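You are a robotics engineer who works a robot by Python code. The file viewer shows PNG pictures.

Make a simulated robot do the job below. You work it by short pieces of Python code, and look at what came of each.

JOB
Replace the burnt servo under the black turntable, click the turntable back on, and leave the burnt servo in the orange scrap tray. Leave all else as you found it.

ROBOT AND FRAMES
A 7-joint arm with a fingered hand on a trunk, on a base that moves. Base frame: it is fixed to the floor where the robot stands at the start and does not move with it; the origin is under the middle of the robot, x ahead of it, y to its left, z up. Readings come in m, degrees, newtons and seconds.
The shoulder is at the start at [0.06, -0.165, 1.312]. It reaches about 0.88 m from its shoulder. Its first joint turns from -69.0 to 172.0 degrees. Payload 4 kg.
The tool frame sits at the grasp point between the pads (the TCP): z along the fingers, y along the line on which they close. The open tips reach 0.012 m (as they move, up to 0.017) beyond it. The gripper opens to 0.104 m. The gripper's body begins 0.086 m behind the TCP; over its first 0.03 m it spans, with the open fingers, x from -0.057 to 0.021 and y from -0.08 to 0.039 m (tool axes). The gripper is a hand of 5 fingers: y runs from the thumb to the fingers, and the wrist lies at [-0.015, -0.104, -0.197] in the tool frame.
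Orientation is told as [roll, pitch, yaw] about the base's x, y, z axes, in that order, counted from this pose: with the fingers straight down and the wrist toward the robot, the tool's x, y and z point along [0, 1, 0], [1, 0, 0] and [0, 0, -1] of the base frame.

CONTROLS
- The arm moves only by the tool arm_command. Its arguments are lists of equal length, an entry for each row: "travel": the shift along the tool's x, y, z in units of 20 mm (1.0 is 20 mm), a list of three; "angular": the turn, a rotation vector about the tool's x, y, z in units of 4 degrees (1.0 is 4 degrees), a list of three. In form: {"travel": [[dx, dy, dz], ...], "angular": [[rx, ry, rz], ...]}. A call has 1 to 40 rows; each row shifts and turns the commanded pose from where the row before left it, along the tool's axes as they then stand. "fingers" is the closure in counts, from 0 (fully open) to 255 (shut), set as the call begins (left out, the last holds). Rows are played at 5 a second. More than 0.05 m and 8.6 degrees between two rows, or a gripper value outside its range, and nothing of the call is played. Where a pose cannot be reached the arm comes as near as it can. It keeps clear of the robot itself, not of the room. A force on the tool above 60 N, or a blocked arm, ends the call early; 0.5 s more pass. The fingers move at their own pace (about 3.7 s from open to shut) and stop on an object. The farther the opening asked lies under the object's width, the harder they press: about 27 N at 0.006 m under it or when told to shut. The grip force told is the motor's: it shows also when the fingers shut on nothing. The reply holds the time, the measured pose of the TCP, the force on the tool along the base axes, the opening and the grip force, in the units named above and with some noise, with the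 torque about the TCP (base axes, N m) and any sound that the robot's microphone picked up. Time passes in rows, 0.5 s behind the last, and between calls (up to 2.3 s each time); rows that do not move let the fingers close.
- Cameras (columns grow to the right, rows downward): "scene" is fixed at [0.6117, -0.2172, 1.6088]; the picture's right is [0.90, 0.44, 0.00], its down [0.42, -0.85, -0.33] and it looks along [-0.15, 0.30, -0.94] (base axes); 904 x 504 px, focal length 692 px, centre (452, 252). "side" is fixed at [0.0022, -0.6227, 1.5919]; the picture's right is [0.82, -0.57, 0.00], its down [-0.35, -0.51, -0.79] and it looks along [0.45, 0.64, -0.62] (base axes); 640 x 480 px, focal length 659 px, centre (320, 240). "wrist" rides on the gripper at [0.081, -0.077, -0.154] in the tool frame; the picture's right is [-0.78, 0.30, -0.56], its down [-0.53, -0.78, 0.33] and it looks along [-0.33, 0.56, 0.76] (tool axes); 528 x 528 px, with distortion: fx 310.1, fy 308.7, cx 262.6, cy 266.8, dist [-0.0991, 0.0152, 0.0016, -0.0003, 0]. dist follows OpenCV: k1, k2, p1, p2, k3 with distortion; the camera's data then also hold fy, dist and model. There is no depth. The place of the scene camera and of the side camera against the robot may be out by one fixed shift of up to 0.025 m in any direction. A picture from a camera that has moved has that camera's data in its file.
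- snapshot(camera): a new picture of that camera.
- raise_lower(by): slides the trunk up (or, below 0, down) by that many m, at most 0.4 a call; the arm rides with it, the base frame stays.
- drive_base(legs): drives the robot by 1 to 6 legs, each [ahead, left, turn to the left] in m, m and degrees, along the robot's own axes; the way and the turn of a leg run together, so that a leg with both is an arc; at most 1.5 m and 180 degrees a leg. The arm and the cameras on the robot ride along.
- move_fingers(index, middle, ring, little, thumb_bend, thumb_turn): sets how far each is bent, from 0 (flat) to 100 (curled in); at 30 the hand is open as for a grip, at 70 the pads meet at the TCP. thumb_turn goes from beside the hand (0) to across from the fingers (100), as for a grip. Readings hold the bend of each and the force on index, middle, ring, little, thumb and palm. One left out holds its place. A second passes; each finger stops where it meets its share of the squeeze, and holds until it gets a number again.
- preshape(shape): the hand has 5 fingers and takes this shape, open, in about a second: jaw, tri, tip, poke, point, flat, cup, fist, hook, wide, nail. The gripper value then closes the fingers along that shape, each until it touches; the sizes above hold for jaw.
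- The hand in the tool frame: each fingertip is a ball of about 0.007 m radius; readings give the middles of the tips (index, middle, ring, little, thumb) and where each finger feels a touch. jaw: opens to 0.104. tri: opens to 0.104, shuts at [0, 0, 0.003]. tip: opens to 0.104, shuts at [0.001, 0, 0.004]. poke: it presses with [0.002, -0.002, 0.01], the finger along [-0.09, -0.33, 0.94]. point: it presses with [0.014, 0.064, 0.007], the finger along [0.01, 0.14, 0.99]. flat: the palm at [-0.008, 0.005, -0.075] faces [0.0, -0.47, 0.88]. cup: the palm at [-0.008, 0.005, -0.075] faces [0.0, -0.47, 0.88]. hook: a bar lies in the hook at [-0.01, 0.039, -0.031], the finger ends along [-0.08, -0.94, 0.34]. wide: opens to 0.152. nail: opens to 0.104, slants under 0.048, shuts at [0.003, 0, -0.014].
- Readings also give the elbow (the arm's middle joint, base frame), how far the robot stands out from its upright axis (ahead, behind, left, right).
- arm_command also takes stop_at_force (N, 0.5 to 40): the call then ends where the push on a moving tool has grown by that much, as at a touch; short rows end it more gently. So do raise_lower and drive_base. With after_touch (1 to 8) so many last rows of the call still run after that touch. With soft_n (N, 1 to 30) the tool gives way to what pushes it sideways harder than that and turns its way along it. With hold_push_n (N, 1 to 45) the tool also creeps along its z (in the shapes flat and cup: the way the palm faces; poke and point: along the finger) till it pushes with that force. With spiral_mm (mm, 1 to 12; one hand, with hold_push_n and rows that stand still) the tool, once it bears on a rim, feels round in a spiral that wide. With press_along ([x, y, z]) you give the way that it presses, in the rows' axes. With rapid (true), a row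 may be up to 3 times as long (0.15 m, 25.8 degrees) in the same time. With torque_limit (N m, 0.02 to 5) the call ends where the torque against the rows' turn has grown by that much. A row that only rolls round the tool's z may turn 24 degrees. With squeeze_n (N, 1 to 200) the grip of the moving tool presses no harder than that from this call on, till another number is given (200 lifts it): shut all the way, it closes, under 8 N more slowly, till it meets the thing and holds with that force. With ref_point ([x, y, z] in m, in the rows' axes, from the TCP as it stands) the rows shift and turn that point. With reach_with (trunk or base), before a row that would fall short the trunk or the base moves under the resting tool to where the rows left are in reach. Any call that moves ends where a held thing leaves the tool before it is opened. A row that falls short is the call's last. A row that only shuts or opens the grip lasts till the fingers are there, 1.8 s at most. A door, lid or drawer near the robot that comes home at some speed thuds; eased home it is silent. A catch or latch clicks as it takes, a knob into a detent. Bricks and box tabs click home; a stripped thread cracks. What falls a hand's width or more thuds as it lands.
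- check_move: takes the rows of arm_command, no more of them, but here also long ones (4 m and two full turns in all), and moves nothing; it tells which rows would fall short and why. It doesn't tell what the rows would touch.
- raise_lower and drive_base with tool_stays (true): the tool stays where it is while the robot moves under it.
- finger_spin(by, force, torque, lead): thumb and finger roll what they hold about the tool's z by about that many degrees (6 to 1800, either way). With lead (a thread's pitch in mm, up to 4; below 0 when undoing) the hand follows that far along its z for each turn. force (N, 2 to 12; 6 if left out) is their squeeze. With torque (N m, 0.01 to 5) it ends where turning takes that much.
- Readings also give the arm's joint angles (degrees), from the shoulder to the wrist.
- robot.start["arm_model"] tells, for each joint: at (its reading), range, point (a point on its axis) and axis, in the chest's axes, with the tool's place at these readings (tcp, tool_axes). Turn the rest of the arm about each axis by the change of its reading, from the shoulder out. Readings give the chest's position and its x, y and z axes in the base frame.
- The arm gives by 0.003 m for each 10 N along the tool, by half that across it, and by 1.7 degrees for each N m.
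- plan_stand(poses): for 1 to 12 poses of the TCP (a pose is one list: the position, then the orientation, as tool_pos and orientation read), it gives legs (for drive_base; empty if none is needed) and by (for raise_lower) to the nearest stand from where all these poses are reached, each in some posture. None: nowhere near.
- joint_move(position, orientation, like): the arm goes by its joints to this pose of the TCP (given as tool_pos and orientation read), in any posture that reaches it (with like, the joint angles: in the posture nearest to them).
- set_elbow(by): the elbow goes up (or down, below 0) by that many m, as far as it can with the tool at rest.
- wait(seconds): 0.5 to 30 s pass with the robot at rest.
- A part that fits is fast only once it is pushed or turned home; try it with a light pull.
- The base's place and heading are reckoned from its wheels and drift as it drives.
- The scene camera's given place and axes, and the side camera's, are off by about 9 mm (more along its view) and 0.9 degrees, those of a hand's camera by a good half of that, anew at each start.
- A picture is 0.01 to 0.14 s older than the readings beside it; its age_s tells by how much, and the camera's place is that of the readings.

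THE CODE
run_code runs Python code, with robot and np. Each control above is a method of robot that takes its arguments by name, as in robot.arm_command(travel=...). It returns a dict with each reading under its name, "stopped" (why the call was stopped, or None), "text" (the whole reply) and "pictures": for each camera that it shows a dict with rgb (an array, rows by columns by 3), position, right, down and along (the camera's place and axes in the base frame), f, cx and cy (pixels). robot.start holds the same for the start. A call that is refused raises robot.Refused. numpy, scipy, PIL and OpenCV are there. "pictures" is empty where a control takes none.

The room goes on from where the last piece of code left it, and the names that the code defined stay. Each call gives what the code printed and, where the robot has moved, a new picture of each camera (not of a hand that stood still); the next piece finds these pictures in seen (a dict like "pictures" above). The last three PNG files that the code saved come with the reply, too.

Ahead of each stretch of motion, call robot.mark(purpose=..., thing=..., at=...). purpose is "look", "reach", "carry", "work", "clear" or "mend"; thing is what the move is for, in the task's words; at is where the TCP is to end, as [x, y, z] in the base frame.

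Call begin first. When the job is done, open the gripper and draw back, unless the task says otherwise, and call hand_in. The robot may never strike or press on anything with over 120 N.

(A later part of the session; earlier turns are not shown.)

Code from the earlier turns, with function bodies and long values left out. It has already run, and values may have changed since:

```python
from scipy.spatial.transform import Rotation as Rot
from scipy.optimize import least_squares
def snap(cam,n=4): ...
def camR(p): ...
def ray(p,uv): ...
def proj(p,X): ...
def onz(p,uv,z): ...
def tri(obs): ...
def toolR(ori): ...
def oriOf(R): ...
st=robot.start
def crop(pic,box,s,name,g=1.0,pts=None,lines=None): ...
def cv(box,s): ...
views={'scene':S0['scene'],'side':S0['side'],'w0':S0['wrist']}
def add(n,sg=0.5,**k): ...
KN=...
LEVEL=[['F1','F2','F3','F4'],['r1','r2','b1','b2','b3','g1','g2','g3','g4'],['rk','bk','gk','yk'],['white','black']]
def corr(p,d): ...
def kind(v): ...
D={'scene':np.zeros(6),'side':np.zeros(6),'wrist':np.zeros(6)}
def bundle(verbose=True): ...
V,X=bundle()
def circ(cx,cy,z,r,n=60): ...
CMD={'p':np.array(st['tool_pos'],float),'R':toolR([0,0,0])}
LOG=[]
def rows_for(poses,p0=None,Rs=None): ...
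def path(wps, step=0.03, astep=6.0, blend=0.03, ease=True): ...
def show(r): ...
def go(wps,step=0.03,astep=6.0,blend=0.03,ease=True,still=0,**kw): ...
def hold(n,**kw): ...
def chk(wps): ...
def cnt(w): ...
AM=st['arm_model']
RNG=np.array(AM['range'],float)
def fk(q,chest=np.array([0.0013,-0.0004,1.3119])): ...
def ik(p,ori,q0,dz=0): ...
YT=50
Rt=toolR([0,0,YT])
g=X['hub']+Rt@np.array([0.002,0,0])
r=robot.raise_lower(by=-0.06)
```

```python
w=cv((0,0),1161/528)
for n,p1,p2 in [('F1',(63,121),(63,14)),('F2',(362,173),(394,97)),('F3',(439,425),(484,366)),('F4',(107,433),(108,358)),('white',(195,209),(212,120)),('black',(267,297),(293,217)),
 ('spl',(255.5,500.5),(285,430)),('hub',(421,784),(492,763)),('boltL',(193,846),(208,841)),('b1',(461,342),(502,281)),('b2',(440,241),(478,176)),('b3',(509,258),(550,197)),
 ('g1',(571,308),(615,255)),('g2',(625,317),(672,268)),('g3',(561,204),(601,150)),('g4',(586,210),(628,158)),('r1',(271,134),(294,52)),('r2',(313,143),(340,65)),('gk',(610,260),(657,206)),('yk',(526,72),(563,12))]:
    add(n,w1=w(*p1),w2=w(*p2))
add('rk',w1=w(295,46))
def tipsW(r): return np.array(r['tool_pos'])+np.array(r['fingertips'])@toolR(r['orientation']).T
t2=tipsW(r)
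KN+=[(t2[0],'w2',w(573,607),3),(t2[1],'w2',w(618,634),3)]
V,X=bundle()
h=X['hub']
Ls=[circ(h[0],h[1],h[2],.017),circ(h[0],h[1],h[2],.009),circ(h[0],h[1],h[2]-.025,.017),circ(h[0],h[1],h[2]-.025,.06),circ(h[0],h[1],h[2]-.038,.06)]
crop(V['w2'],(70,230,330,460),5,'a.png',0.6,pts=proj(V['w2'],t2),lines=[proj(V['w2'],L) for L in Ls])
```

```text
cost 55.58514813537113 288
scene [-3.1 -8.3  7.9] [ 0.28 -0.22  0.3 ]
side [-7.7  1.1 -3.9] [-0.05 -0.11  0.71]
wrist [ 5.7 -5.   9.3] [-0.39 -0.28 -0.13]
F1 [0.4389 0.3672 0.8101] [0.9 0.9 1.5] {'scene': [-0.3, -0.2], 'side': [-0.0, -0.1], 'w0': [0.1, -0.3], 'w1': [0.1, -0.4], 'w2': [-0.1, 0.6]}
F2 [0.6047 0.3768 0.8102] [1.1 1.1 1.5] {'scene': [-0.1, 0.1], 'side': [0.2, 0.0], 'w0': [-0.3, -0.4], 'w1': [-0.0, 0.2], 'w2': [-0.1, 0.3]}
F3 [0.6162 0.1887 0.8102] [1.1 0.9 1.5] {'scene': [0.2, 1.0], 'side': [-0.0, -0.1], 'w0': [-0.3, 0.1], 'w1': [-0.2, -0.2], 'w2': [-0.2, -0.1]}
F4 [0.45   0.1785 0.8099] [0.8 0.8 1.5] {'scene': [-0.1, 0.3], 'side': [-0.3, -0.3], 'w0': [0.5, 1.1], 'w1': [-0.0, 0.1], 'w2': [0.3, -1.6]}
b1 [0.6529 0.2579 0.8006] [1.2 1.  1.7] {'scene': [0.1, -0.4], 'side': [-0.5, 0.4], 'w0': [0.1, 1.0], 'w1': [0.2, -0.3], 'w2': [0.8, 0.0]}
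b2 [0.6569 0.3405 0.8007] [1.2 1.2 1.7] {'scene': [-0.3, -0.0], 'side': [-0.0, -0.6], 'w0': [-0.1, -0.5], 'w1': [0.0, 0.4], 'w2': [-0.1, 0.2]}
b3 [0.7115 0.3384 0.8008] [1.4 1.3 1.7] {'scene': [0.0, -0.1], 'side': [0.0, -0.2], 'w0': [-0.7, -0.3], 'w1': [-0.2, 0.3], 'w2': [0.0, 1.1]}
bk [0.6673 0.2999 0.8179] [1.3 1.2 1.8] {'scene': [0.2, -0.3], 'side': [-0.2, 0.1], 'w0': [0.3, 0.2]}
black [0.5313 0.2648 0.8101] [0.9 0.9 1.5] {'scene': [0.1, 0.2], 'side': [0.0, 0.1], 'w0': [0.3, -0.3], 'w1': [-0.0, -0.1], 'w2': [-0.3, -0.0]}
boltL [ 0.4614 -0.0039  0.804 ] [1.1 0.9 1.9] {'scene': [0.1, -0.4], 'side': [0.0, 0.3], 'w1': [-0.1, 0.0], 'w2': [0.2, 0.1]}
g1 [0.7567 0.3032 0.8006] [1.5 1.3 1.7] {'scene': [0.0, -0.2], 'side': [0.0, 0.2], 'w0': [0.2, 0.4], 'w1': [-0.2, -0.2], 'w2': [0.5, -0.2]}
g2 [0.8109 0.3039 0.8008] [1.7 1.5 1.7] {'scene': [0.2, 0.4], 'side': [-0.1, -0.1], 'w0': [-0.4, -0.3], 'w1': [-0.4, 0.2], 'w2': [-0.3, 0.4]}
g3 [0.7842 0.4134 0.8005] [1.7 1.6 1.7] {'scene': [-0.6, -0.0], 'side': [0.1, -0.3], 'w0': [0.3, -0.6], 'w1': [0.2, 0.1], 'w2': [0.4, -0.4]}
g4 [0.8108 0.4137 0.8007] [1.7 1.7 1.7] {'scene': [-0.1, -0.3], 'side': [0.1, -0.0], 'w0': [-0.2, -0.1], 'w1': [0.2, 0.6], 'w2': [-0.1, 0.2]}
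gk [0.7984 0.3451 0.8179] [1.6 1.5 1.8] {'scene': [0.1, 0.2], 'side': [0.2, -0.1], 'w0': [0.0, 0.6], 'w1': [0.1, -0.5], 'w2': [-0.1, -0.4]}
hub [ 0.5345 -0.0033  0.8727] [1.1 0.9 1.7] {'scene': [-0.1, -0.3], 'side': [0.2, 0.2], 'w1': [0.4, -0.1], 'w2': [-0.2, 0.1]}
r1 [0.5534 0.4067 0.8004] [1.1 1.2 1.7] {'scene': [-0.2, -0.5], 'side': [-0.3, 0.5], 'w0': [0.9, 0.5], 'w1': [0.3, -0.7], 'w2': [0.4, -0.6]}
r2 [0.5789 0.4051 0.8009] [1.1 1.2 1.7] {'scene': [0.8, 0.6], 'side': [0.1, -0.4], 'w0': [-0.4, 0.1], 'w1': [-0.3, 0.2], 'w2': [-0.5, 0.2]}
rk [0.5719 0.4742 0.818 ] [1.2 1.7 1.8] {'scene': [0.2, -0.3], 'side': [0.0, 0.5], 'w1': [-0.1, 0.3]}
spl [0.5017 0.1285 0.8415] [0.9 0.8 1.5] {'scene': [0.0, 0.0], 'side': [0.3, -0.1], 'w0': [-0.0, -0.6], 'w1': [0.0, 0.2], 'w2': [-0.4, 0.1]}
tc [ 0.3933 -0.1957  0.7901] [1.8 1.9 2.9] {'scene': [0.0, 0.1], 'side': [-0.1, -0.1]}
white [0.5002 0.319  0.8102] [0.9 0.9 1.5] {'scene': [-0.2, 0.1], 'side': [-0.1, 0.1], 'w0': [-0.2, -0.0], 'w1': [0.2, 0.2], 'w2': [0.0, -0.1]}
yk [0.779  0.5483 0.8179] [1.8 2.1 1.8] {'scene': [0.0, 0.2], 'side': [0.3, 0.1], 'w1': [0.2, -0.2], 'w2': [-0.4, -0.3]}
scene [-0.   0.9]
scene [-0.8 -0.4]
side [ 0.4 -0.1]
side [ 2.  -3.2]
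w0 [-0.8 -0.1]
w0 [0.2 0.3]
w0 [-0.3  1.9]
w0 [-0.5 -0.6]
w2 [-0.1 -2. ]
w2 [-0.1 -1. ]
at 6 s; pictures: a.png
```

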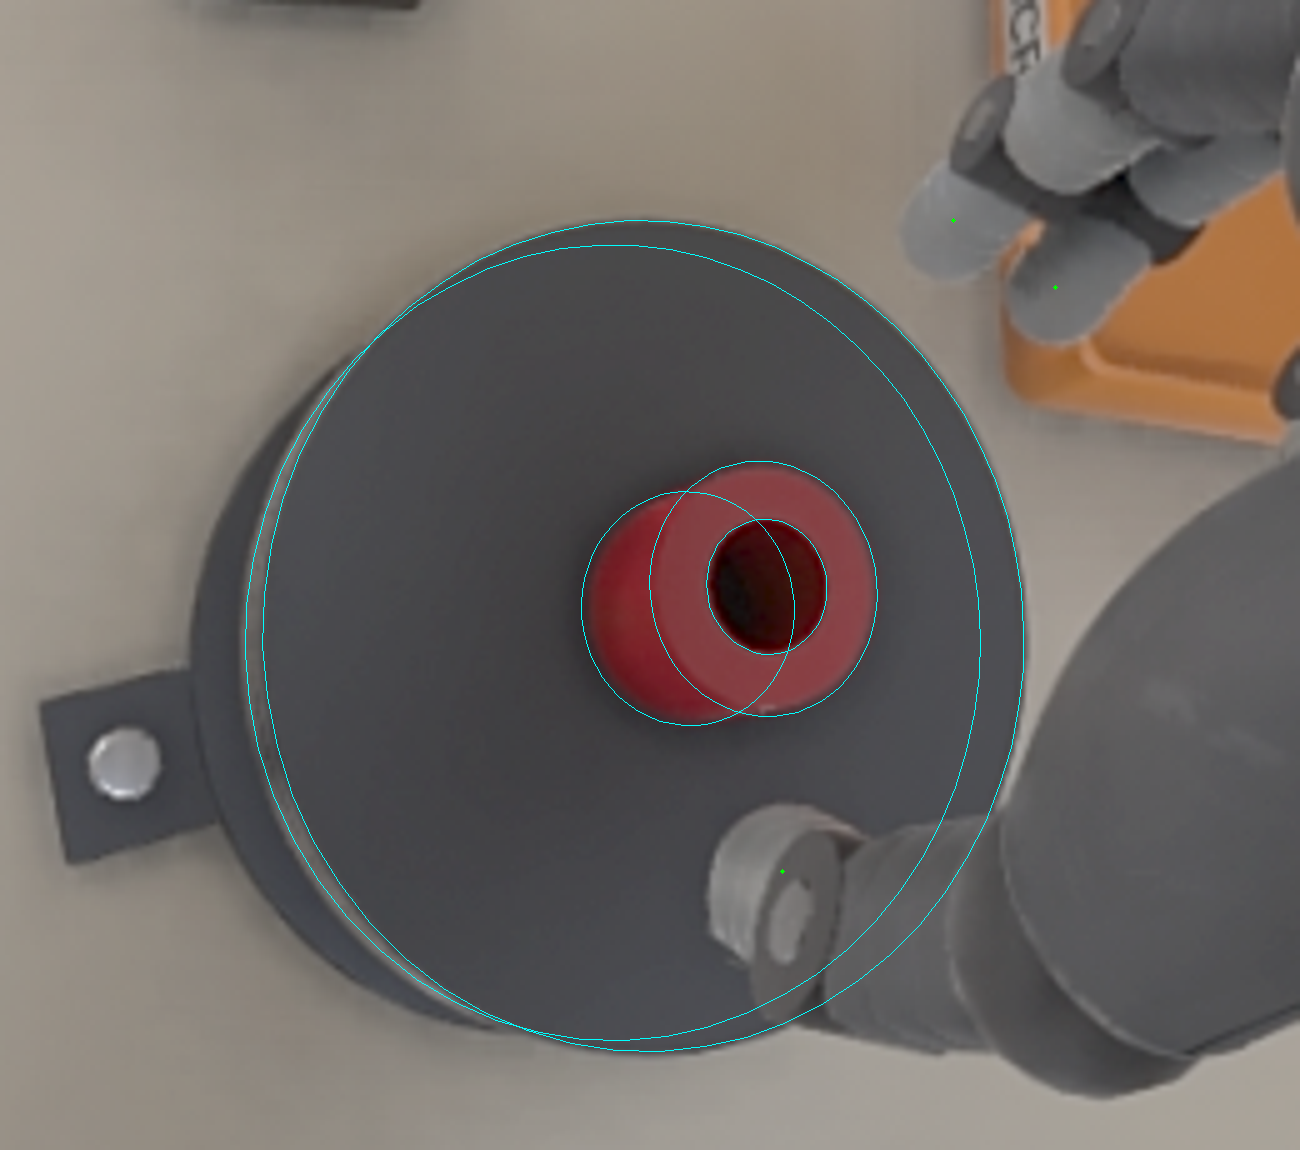

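```python
def sync(r=None):
    r=r or LOG[-1]; CMD['p']=np.array(r['tool_pos'],float); CMD['R']=toolR(r['orientation'])
sync()
HUB=X['hub'].copy()
G=HUB+Rt@np.array([0.0005,-0.001,0]); G[2]=0.863
robot.mark(purpose='reach',thing='black turntable',at=G.tolist())
r=go([(G,(0,0,YT))],step=.015,fingers=cnt(.05)); show(r)
views['w3']=snap('wrist',4)
r=hold(3,fingers=255); show(r)
views['w4']=snap('wrist',4)
crop(views['w3'],(100,210,360,480),4,'a.png',0.6)
crop(views['w4'],(100,210,360,480),4,'b.png',0.6)
```

```text
t: 7.3
tool_pos: [0.5329, -0.0055, 0.8609]
orientation: [0.2, 0.1, 50.0]
ft_force: [-0.5, -0.1, -0.1]
torque: [-0.05, 0.0, -0.01]
gripper_width: 0.0493
finger_force: 0.1
shape: tri
bend: [51.0, 50.0, 95.0, 96.0, 51.0, 100.0]
finger forces: [0.0, 0.0, 0.1, 0.1, 0.1, 0.1]
fingertips: [[0.0081, 0.0318, 0.0031], [-0.0088, 0.0315, 0.0047], [-0.0252, -0.0073, -0.0547], [-0.0373, -0.008, -0.0622], [0.0002, -0.0335, 0.003]]
joint angles: [30.7, 23.9, -40.1, 98.0, 43.7, -69.4, -8.6]
elbow: [0.2341, -0.2907, 0.9892]
joints allow a turn about the tool's z of: [120.0, -170.0]
trunk travel left (down, up): [-0.747, 0.163]
robot x, y, heading: [-0.0036, 0.0018, 0.0]
stands out: [0.596, 0.24, 0.24, 0.37]
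chest position: [0.0028, -0.0023, 1.2527]
chest axes: [[1.0, 0.0, -0.0023], [0.0, 1.0, 0.0019], [0.0023, -0.0019, 1.0]]
t: 9.8
tool_pos: [0.5335, -0.0055, 0.862]
orientation: [0.2, 0.1, 50.0]
ft_force: [-1.8, -2.3, 0.3]
mean force: [-0.13, -0.21, 0.07]
torque: [0.02, -0.03, 0.02]
gripper_width: 0.024
finger_force: 26.9
shape: tri
bend: [59.0, 60.0, 100.0, 100.0, 62.0, 100.0]
finger forces: [11.9, 9.7, 0.0, 0.1, 25.1, 0.0]
fingertips: [[0.009, 0.021, 0.004], [-0.0103, 0.0206, 0.0036], [-0.0249, -0.007, -0.0624], [-0.036, -0.0071, -0.0685], [0.0, -0.0166, 0.0019]]
touch: [[0.006, 0.0167, 0.0042], [-0.0073, 0.0176, 0.0037], -, -, [0.0, -0.012, 0.0015]]
joint angles: [30.7, 23.9, -40.1, 97.9, 43.6, -69.3, -8.7]
elbow: [0.2362, -0.2898, 0.9874]
joints allow a turn about the tool's z of: [120.0, -170.0]
trunk travel left (down, up): [-0.747, 0.163]
robot x, y, heading: [-0.0036, 0.0018, 0.0]
stands out: [0.596, 0.24, 0.24, 0.371]
chest position: [0.0026, -0.0027, 1.2527]
chest axes: [[1.0, -0.0001, -0.0022], [0.0001, 1.0, 0.0022], [0.0022, -0.0022, 1.0]]
at 10 s; pictures: scene, wrist, side, a.png, b.png
```

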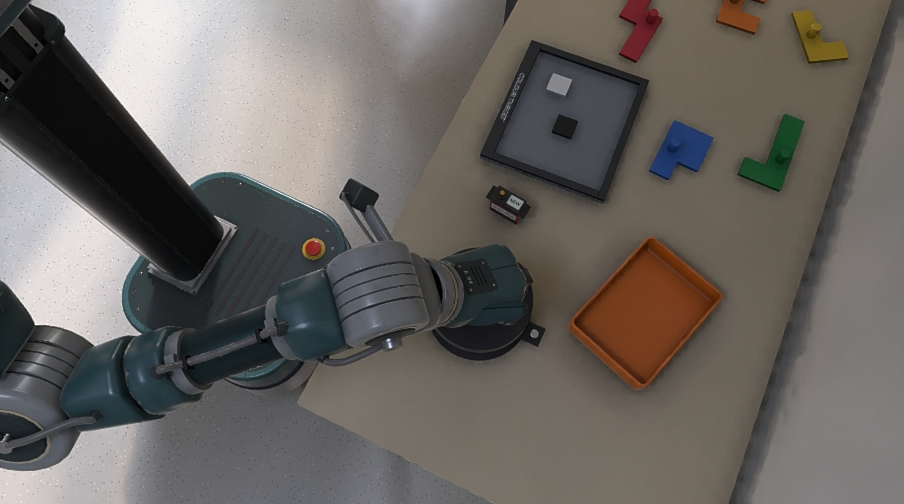

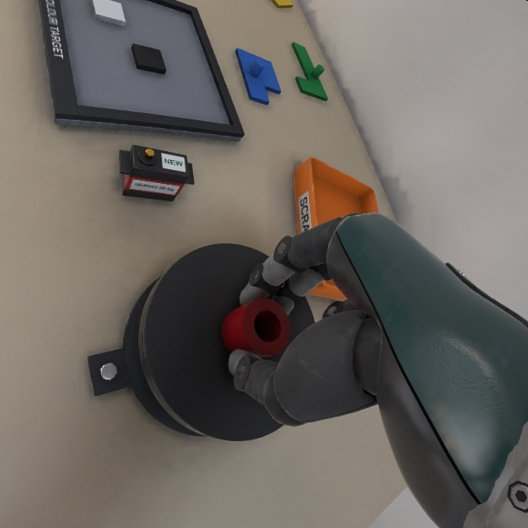

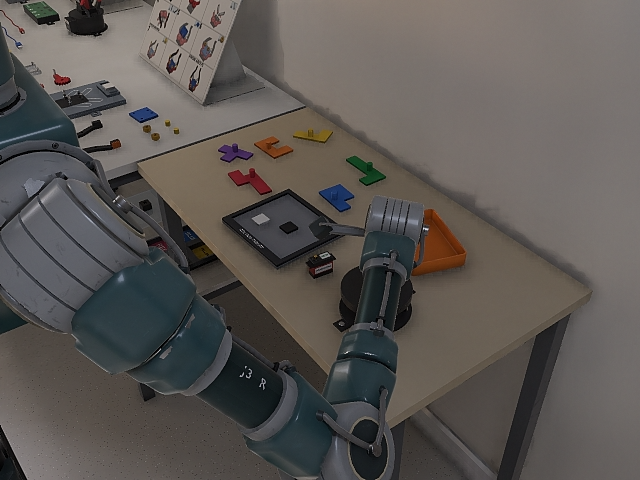

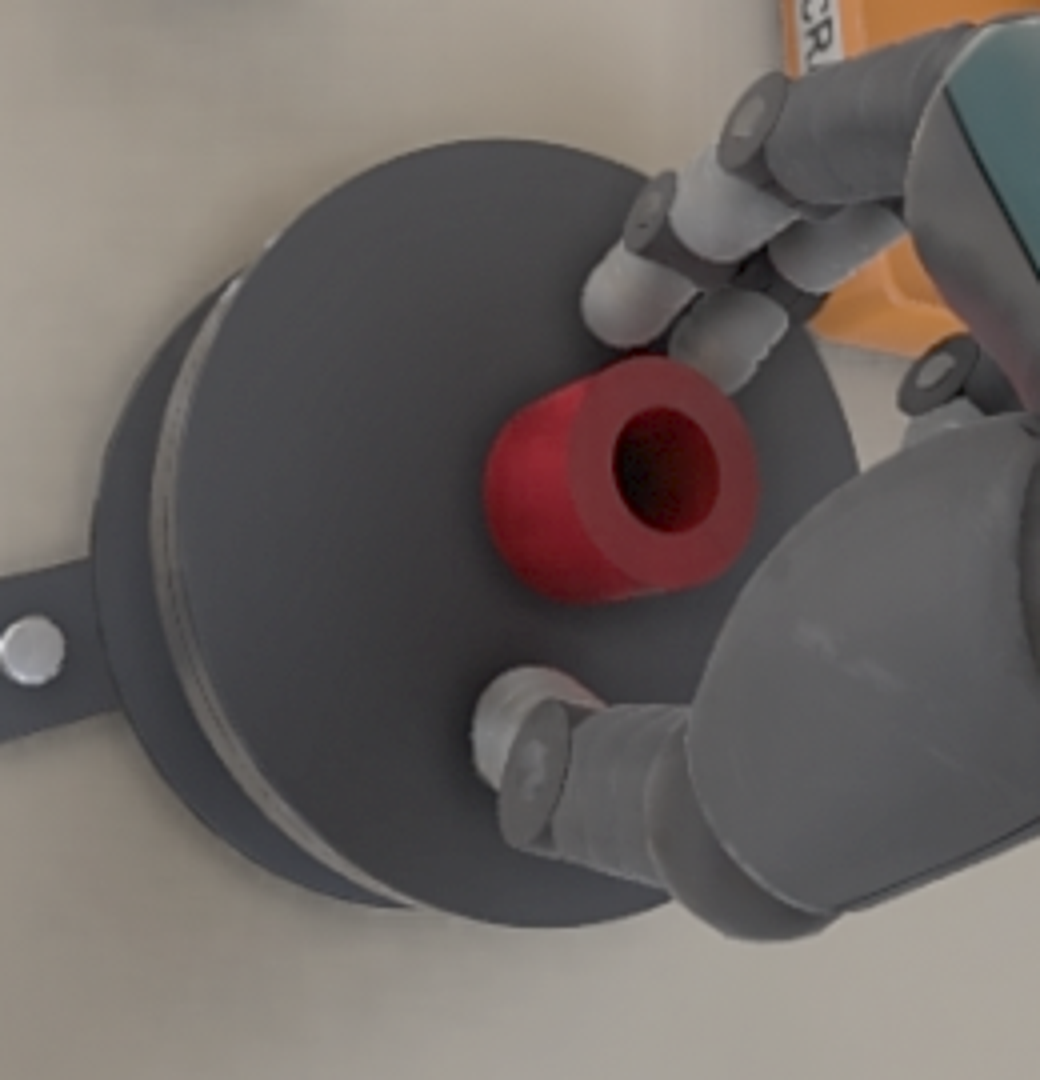

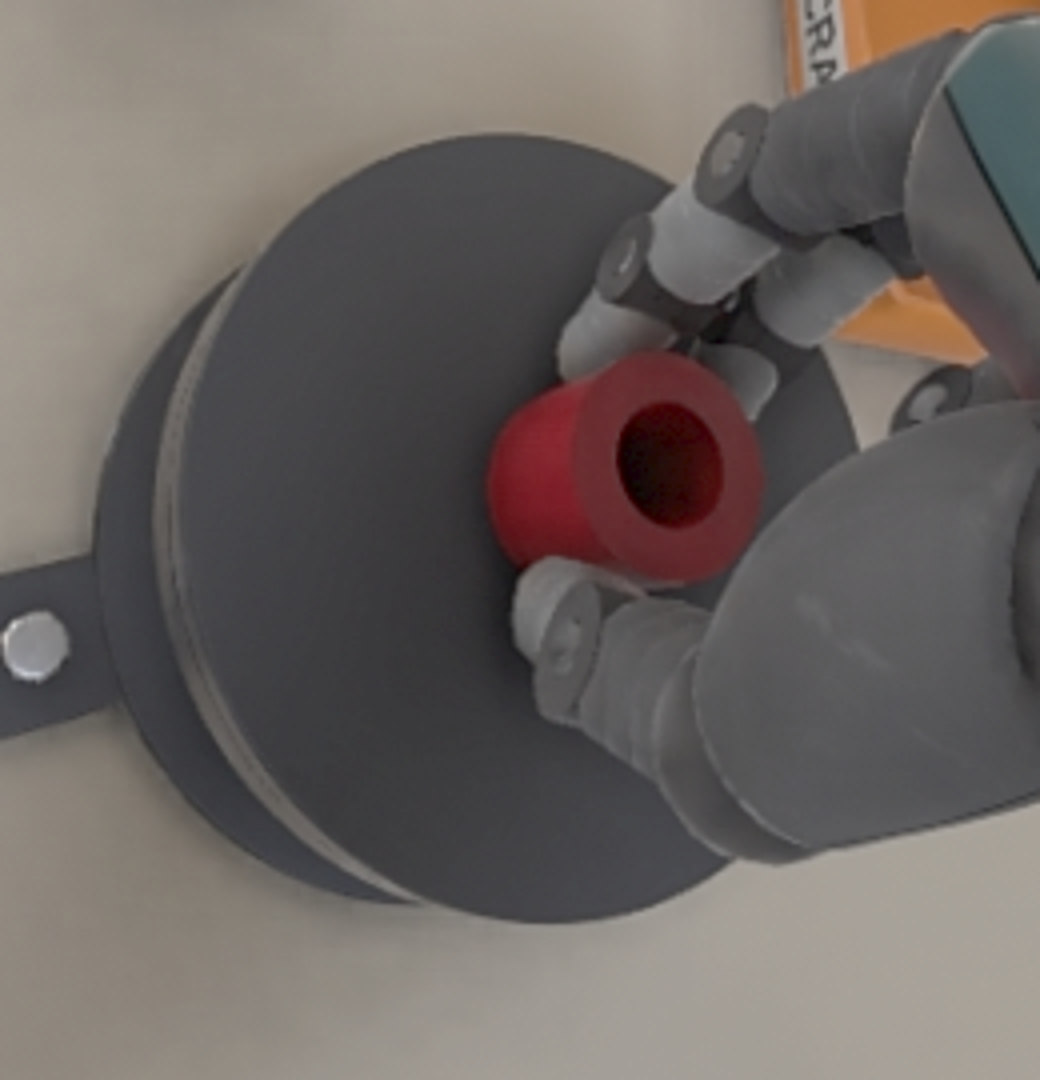

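```python
R_T0=r
CMD['p']=np.array([0.5325,-0.0055,0.8622]); CMD['R']=toolR([0,0,YT])
GT=CMD['p'].copy()
robot.mark(purpose='work',thing='black turntable',at=[GT[0],GT[1],0.92])
def play(ps,**kw):
    T,A=rows_for(ps)
    r=robot.arm_command(travel=T,angular=A,**kw); LOG.append(r)
    if r['stopped'] or 'hold_push_n' in kw or 'soft_n' in kw: sync(r)
    else: CMD['p'],CMD['R']=ps[-1]
    return r
dz=np.cumsum([.002]*7+[.003,.004,.006,.008,.01,.009,.004])
r=play([(GT+[0,0,d],Rt) for d in dz]); show(r)
views['w5']=snap('wrist',4)
crop(views['w5'],(60,210,360,480),4,'a.png',0.6)
```

```text
t: 13.1
tool_pos: [0.5324, -0.0035, 0.9203]
orientation: [0.2, 0.1, 50.0]
ft_force: [0.3, 0.9, -1.2]
torque: [-0.01, 0.02, -0.02]
gripper_width: 0.0237
finger_force: 27.1
shape: tri
bend: [59.0, 60.0, 100.0, 100.0, 62.0, 100.0]
finger forces: [12.2, 11.7, 0.0, 0.0, 25.1, 0.0]
fingertips: [[0.009, 0.021, 0.004], [-0.0101, 0.0206, 0.0035], [-0.0247, -0.0053, -0.065], [-0.0373, -0.0062, -0.07], [-0.0015, -0.0162, 0.0014]]
touch: [[0.0073, 0.0171, 0.0041], [-0.0087, 0.0168, 0.0043], -, -, [-0.0014, -0.0126, 0.0016]]
joint angles: [35.1, 24.3, -38.6, 103.1, 45.9, -77.0, -4.7]
elbow: [0.2523, -0.2928, 1.0013]
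joints allow a turn about the tool's z of: [100.0, -170.0]
trunk travel left (down, up): [-0.747, 0.163]
robot x, y, heading: [-0.0036, 0.0018, 0.0]
stands out: [0.596, 0.24, 0.24, 0.371]
chest position: [0.003, -0.0024, 1.2527]
chest axes: [[1.0, 0.0, -0.0025], [0.0, 1.0, 0.002], [0.0025, -0.002, 1.0]]
heard: pop
at 13 s; pictures: scene, wrist, side, a.png
```

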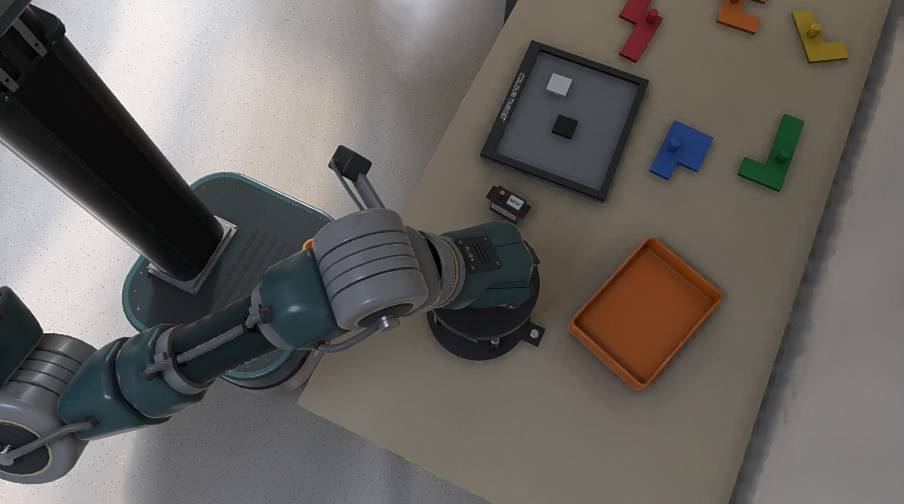

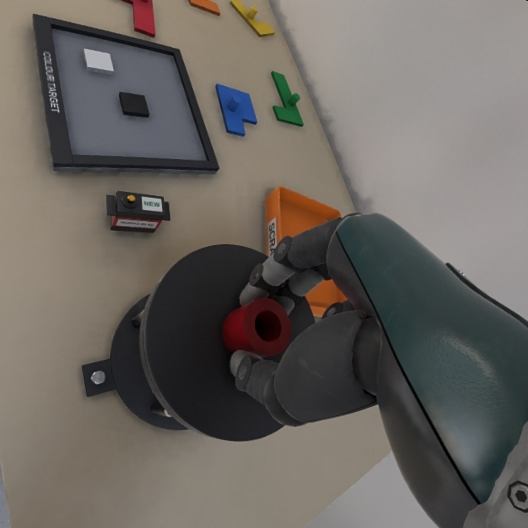

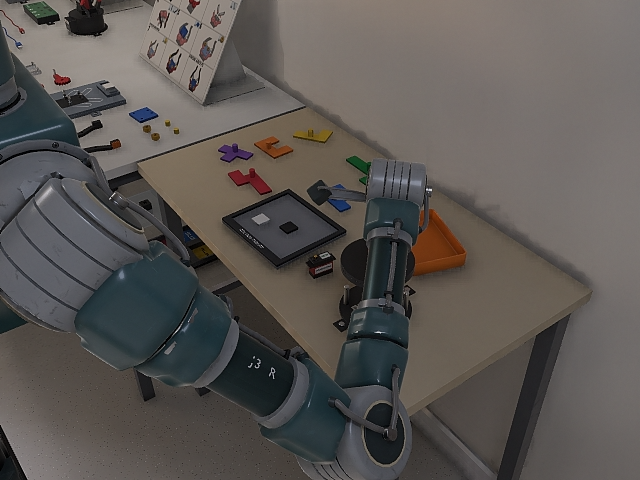

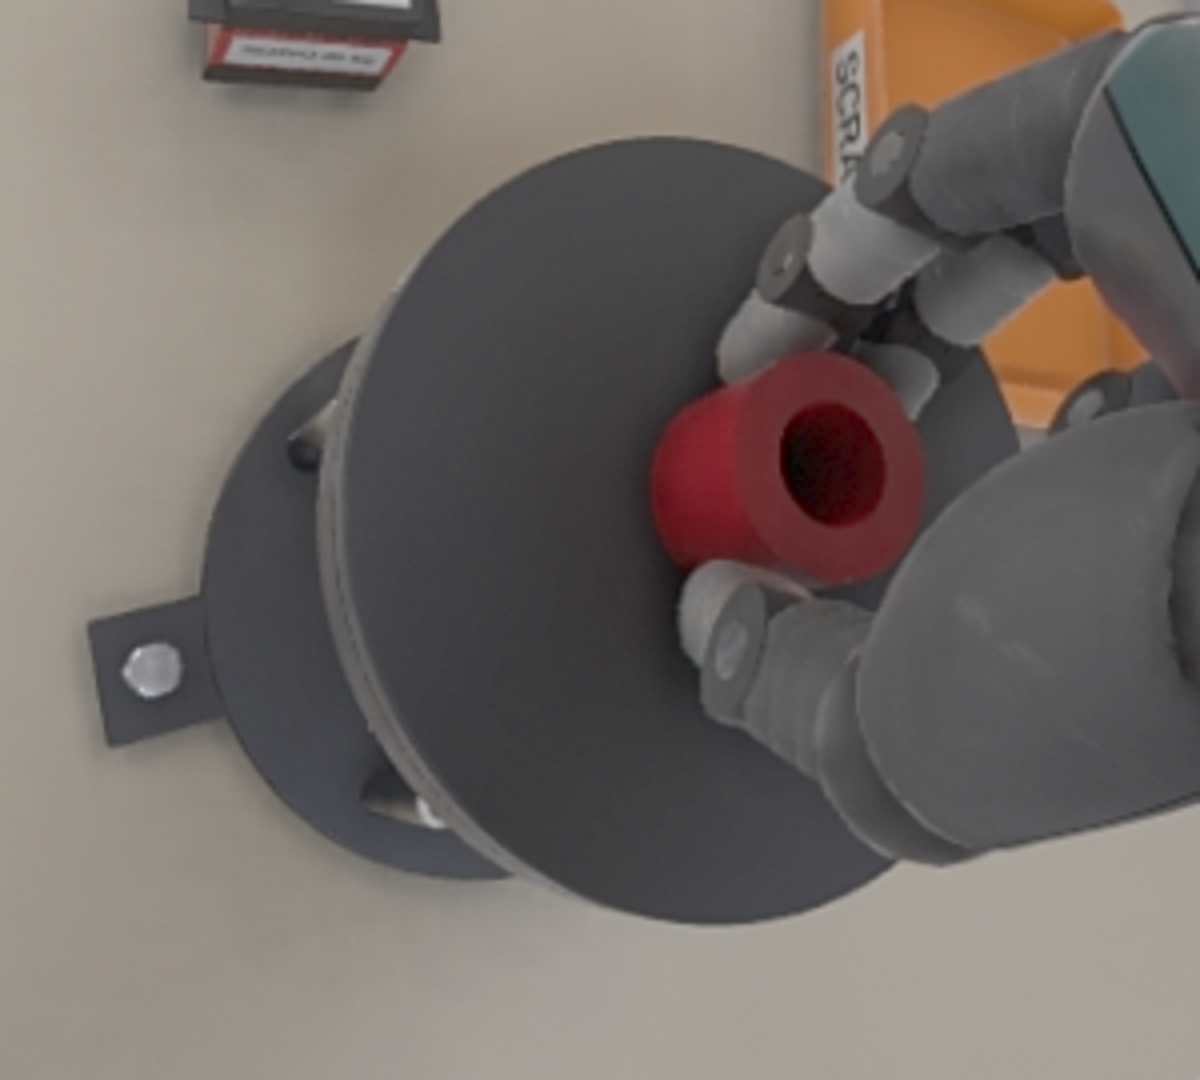

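```python
PT=np.array([0.675,-0.112,0.822])
robot.mark(purpose='carry',thing='black turntable',at=PT.tolist())
r=go([((PT[0],PT[1],.915),(0,0,YT)),((PT[0],PT[1],.865),(0,0,YT))],step=.025); show(r)
views['w6']=snap('wrist',4); views['scene1']=snap('scene',8); views['side1']=snap('side',8)
crop(views['scene1'],(405,235,555,370),8,'a.png',0.6)
crop(views['side1'],(325,255,425,345),12,'b.png',0.6)
crop(views['w6'],(0,0,300,300),4,'c.png',0.6)
```

```text
t: 16.3
tool_pos: [0.6752, -0.1104, 0.8667]
orientation: [-0.3, 0.0, 50.1]
ft_force: [0.2, 0.7, -1.9]
torque: [0.02, 0.02, 0.04]
gripper_width: 0.0216
finger_force: 27.2
shape: tri
bend: [59.0, 60.0, 100.0, 100.0, 62.0, 100.0]
finger forces: [13.4, 11.3, 0.0, 0.1, 24.5, 0.0]
fingertips: [[0.009, 0.021, 0.004], [-0.0092, 0.0197, 0.0035], [-0.0247, -0.0053, -0.065], [-0.0373, -0.0062, -0.07], [0.0008, -0.017, 0.0031]]
touch: [[0.0076, 0.0169, 0.0042], [-0.0067, 0.0164, 0.004], -, -, [0.0, -0.0118, 0.0026]]
joint angles: [47.0, 21.4, -34.1, 62.1, 59.1, -65.5, -36.7]
elbow: [0.3064, -0.2772, 1.0462]
joints allow a turn about the tool's z of: [140.0, -40.0]
trunk travel left (down, up): [-0.747, 0.163]
robot x, y, heading: [-0.0036, 0.0018, 0.0]
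stands out: [0.737, 0.24, 0.24, 0.357]
chest position: [0.0049, -0.0031, 1.2509]
chest axes: [[1.0, 0.0, -0.0033], [0.0, 1.0, 0.0022], [0.0033, -0.0022, 1.0]]
at 16 s; pictures: scene, wrist, side, a.png, b.png, c.png
```

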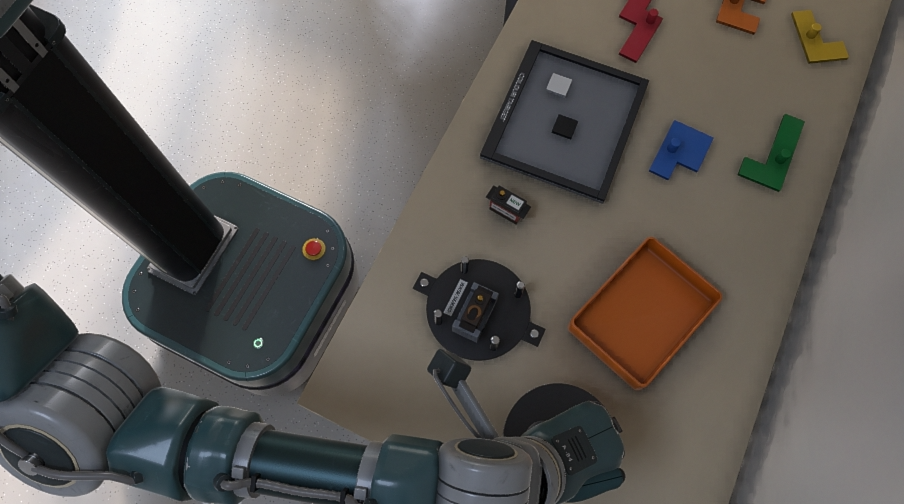

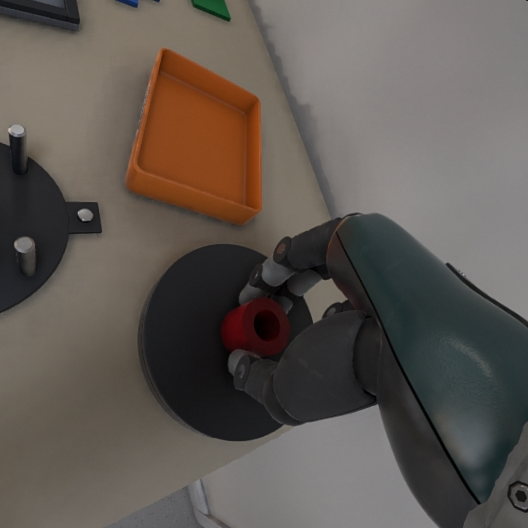

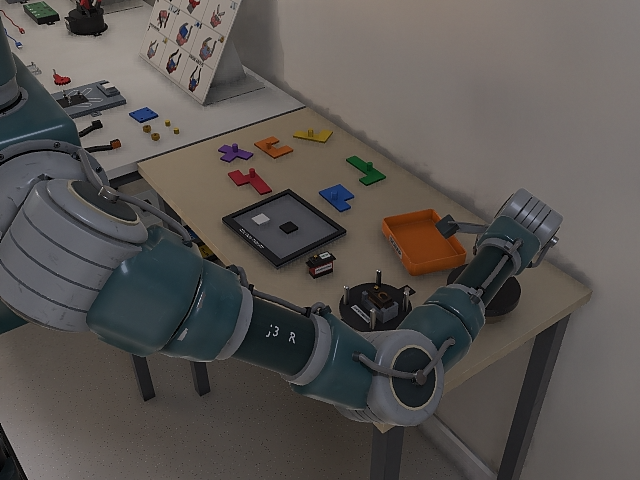

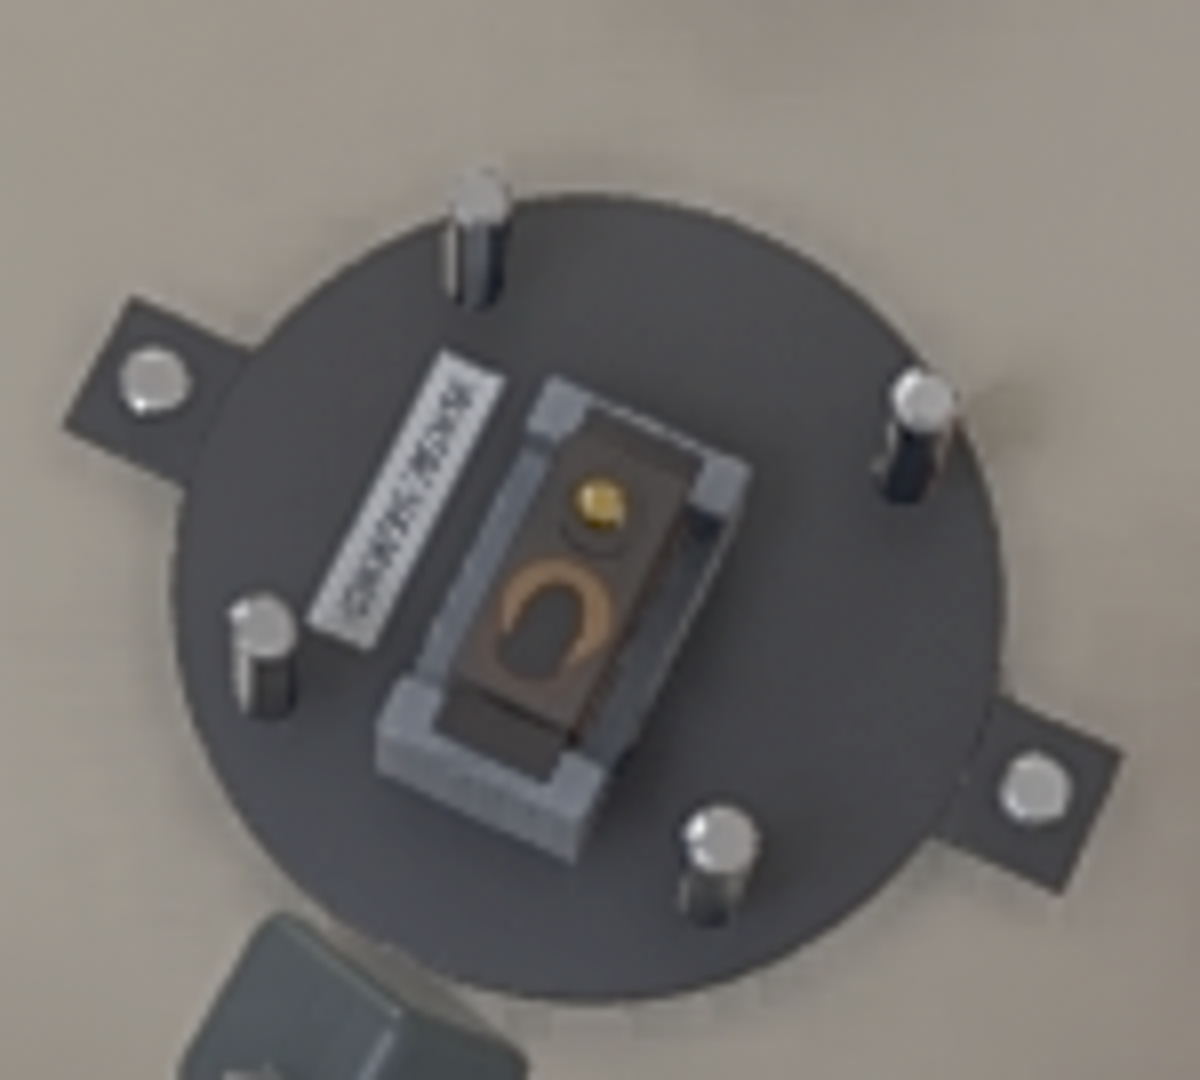

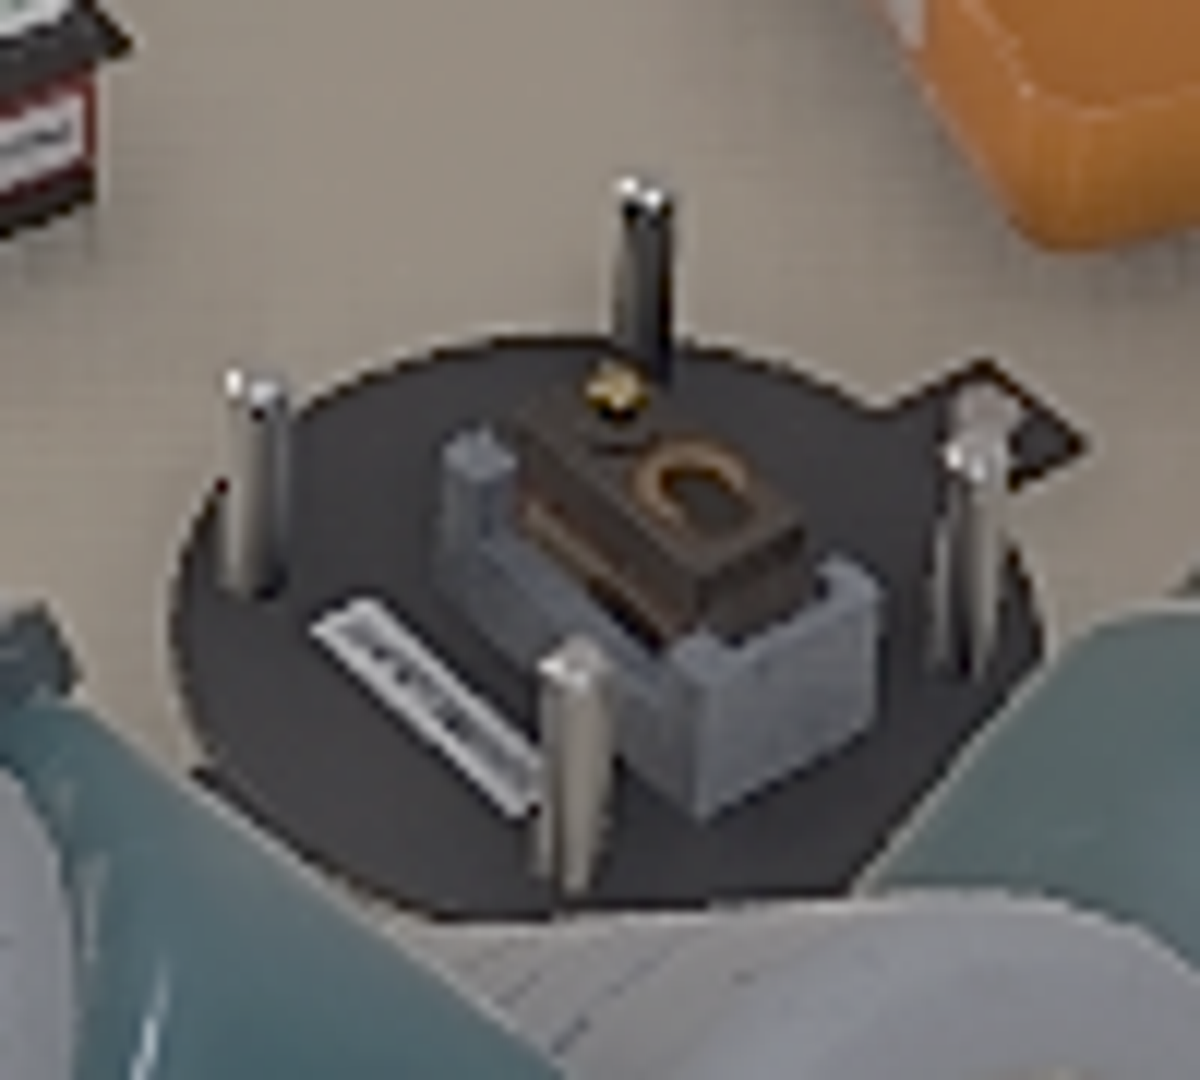

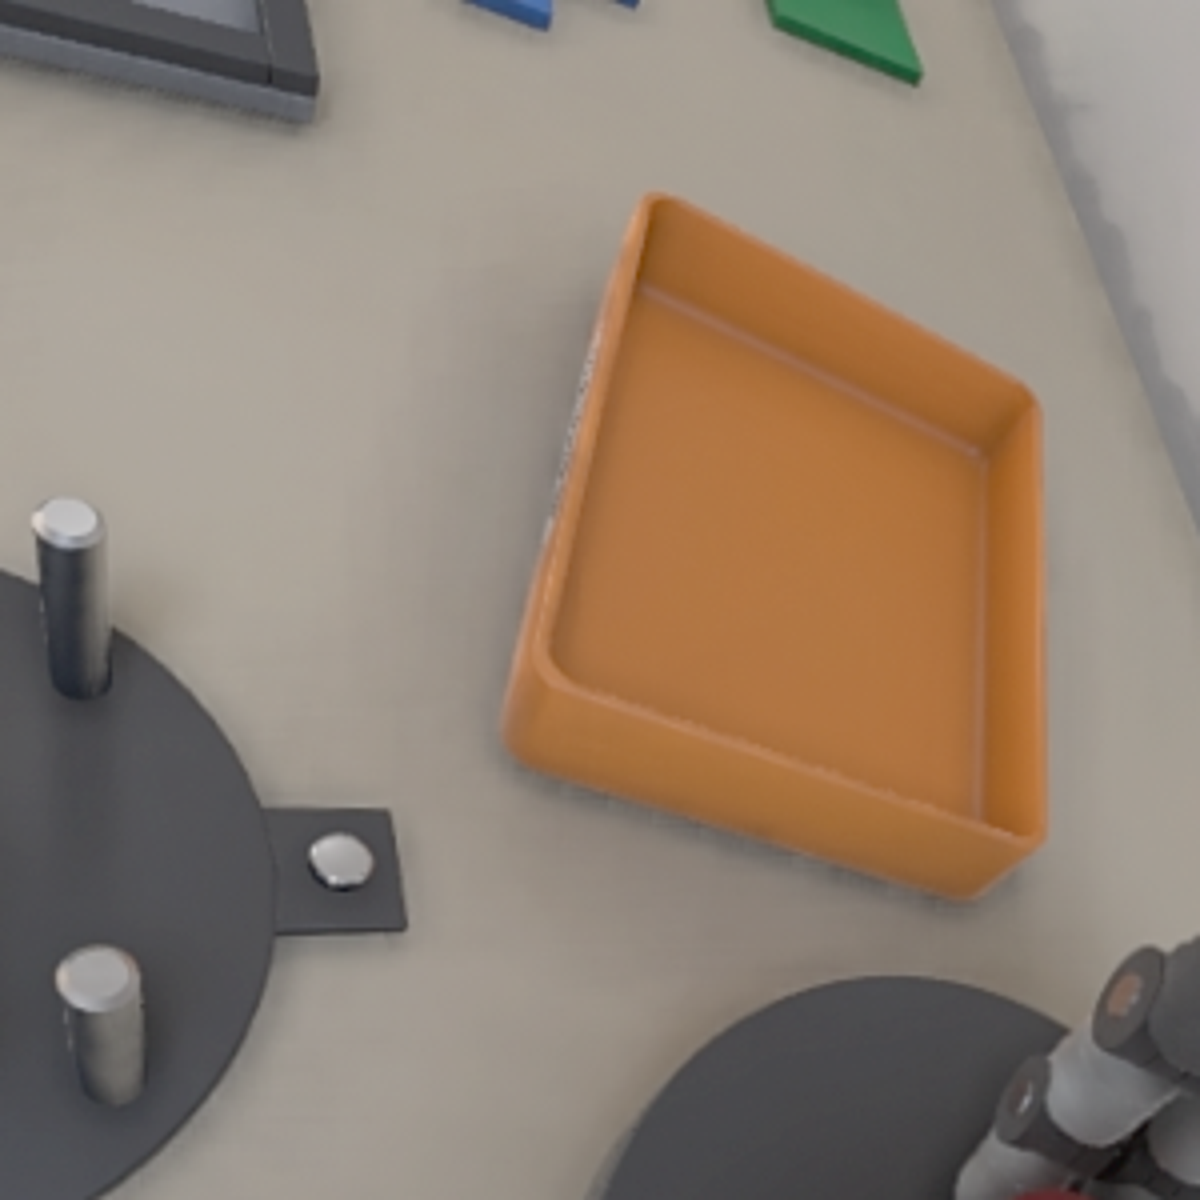

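```python
r=go([((PT[0],PT[1],.816),(0,0,YT))],step=.004,ease=False,stop_at_force=4); show(r)
views['w7']=snap('wrist',4)
```

```text
t: 19.5
tool_pos: [0.6776, -0.1102, 0.8265]
orientation: [-0.2, -0.3, 50.1]
ft_force: [-0.6, 0.0, 0.2]
torque: [0.08, -0.03, 0.03]
gripper_width: 0.0216
finger_force: 26.9
shape: tri
bend: [59.0, 60.0, 100.0, 100.0, 62.0, 100.0]
finger forces: [13.5, 12.4, 0.0, 0.0, 25.1, 0.1]
fingertips: [[0.009, 0.021, 0.004], [-0.0086, 0.0208, 0.0043], [-0.0247, -0.0053, -0.065], [-0.0373, -0.0062, -0.07], [0.0006, -0.0165, 0.002]]
touch: [[0.007, 0.0173, 0.0042], [-0.0068, 0.0173, 0.0045], -, -, [-0.0008, -0.0117, 0.0013]]
joint angles: [45.8, 19.1, -34.0, 55.4, 59.6, -60.9, -41.9]
elbow: [0.3051, -0.2657, 1.0395]
joints allow a turn about the tool's z of: [130.0, -30.0]
trunk travel left (down, up): [-0.748, 0.162]
robot x, y, heading: [-0.0036, 0.0018, 0.0]
stands out: [0.739, 0.24, 0.24, 0.343]
chest position: [0.0047, -0.0029, 1.2509]
chest axes: [[1.0, 0.0001, -0.0031], [-0.0001, 1.0, 0.0021], [0.0031, -0.0021, 1.0]]
stopped in row 13: the force on the tool changed by as much as was asked; the commanded pose now lies on the row's line, as far along as the tool got
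at 19 s; pictures: scene, wrist, side
```

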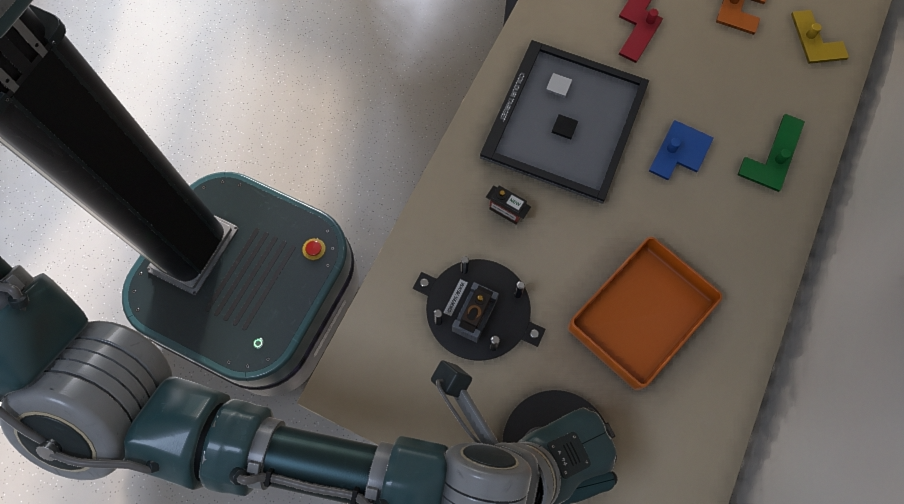

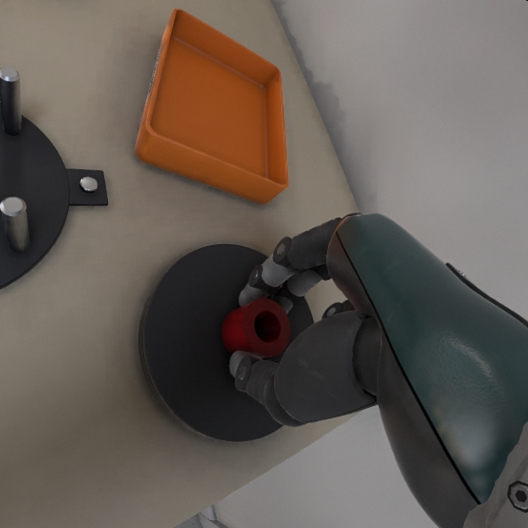

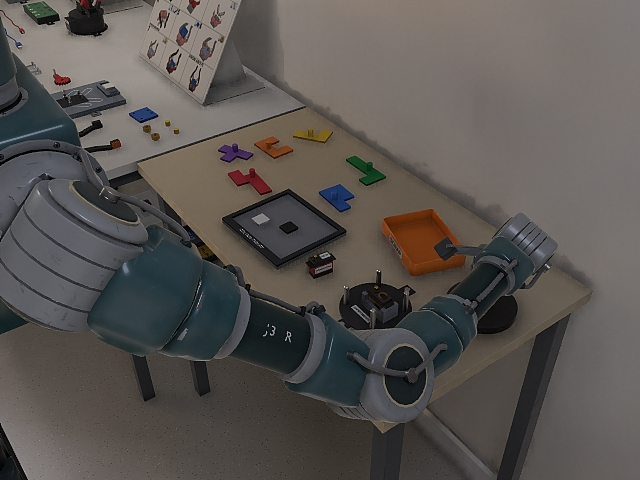

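```python
R_T1=r
a3=cv((405,235),8); b3=cv((325,255),12); c3=cv((0,0),4)
add('pA',scene=a3(479,199),side=b3(255,388))
add('pB',scene=a3(923,396),side=b3(643,190),w6=c3(69,521))
add('pC',scene=a3(721,838),side=b3(975,455),w6=c3(98,975))
add('pD',scene=a3(262,623),side=b3(576,660))
add('boltR',scene=a3(1035,788),w6=c3(342,859))
add('F3',w6=c3(320,77)); add('g2',w6=c3(923,72))
add('ospl',scene=a3(601,499),side=b3(616,379))
add('o1',scene=a3(452,668),side=b3(700,573))
add('o2',scene=a3(574,728),side=b3(808,510))
add('h1',scene=a3(377,722),side=b3(703,690))
add('h2',scene=a3(581,820),side=b3(881,590))
add('h1b',scene=a3(377,768),side=b3(700,824))
LEVEL+=[['pA','pB','pC','pD'],['boltL','boltR']]
V,X=bundle(False)
for n in ['pA','pB','pC','pD','boltL','boltR','ospl','o1','o2','h1','h2','h1b','hub','spl']: print(n,X[n].round(4))
print({k:(v[:3]*1000).round(1) for k,v in D.items()})
ang=lambda v:np.degrees(np.arctan2(v[1],v[0]))
print(ang(X['boltR']-X['boltL']),ang(X['pB']-X['pA']),ang(X['pC']-X['pD']),ang(X['pA']-X['pD']),ang(X['pB']-X['pC']),np.mean([X[n] for n in ['pA','pB','pC','pD']],0))
crop(V['w4'],(110,135,205,210),12,'a.png',0.5)
crop(V['scene1'],(478,178,538,232),18,'b.png',0.5)
crop(V['side1'],(298,244,344,286),22,'c.png',0.5)
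```

```text
pA [0.4981 0.0323 0.8405]
pB [0.5688 0.0334 0.8405]
pC [ 0.5696 -0.0374  0.8406]
pD [ 0.4987 -0.0381  0.8407]
boltL [ 0.4617 -0.0034  0.8044]
boltR [ 0.6061 -0.0027  0.8044]
ospl [ 0.5343 -0.0026  0.8478]
o1 [ 0.5253 -0.032   0.8388]
o2 [ 0.5445 -0.0324  0.8401]
h1 [ 0.5181 -0.0416  0.8284]
h2 [ 0.5503 -0.0415  0.8289]
h1b [ 0.5184 -0.0424  0.8031]
hub [ 0.5344 -0.0027  0.8732]
spl [0.5016 0.1288 0.8418]
{'scene': array([-3.4, -8.6, 10.5]), 'side': array([-6.5,  1.7, -1.1]), 'wrist': array([ 5.7, -4.9,  9.9])}
0.27357369394727726 0.8275633587092279 0.5556683935063206 90.45031739340837 90.60684943731493 [ 0.53379681 -0.0024373   0.84058889]
at 19 s; pictures: a.png, b.png, c.png
```

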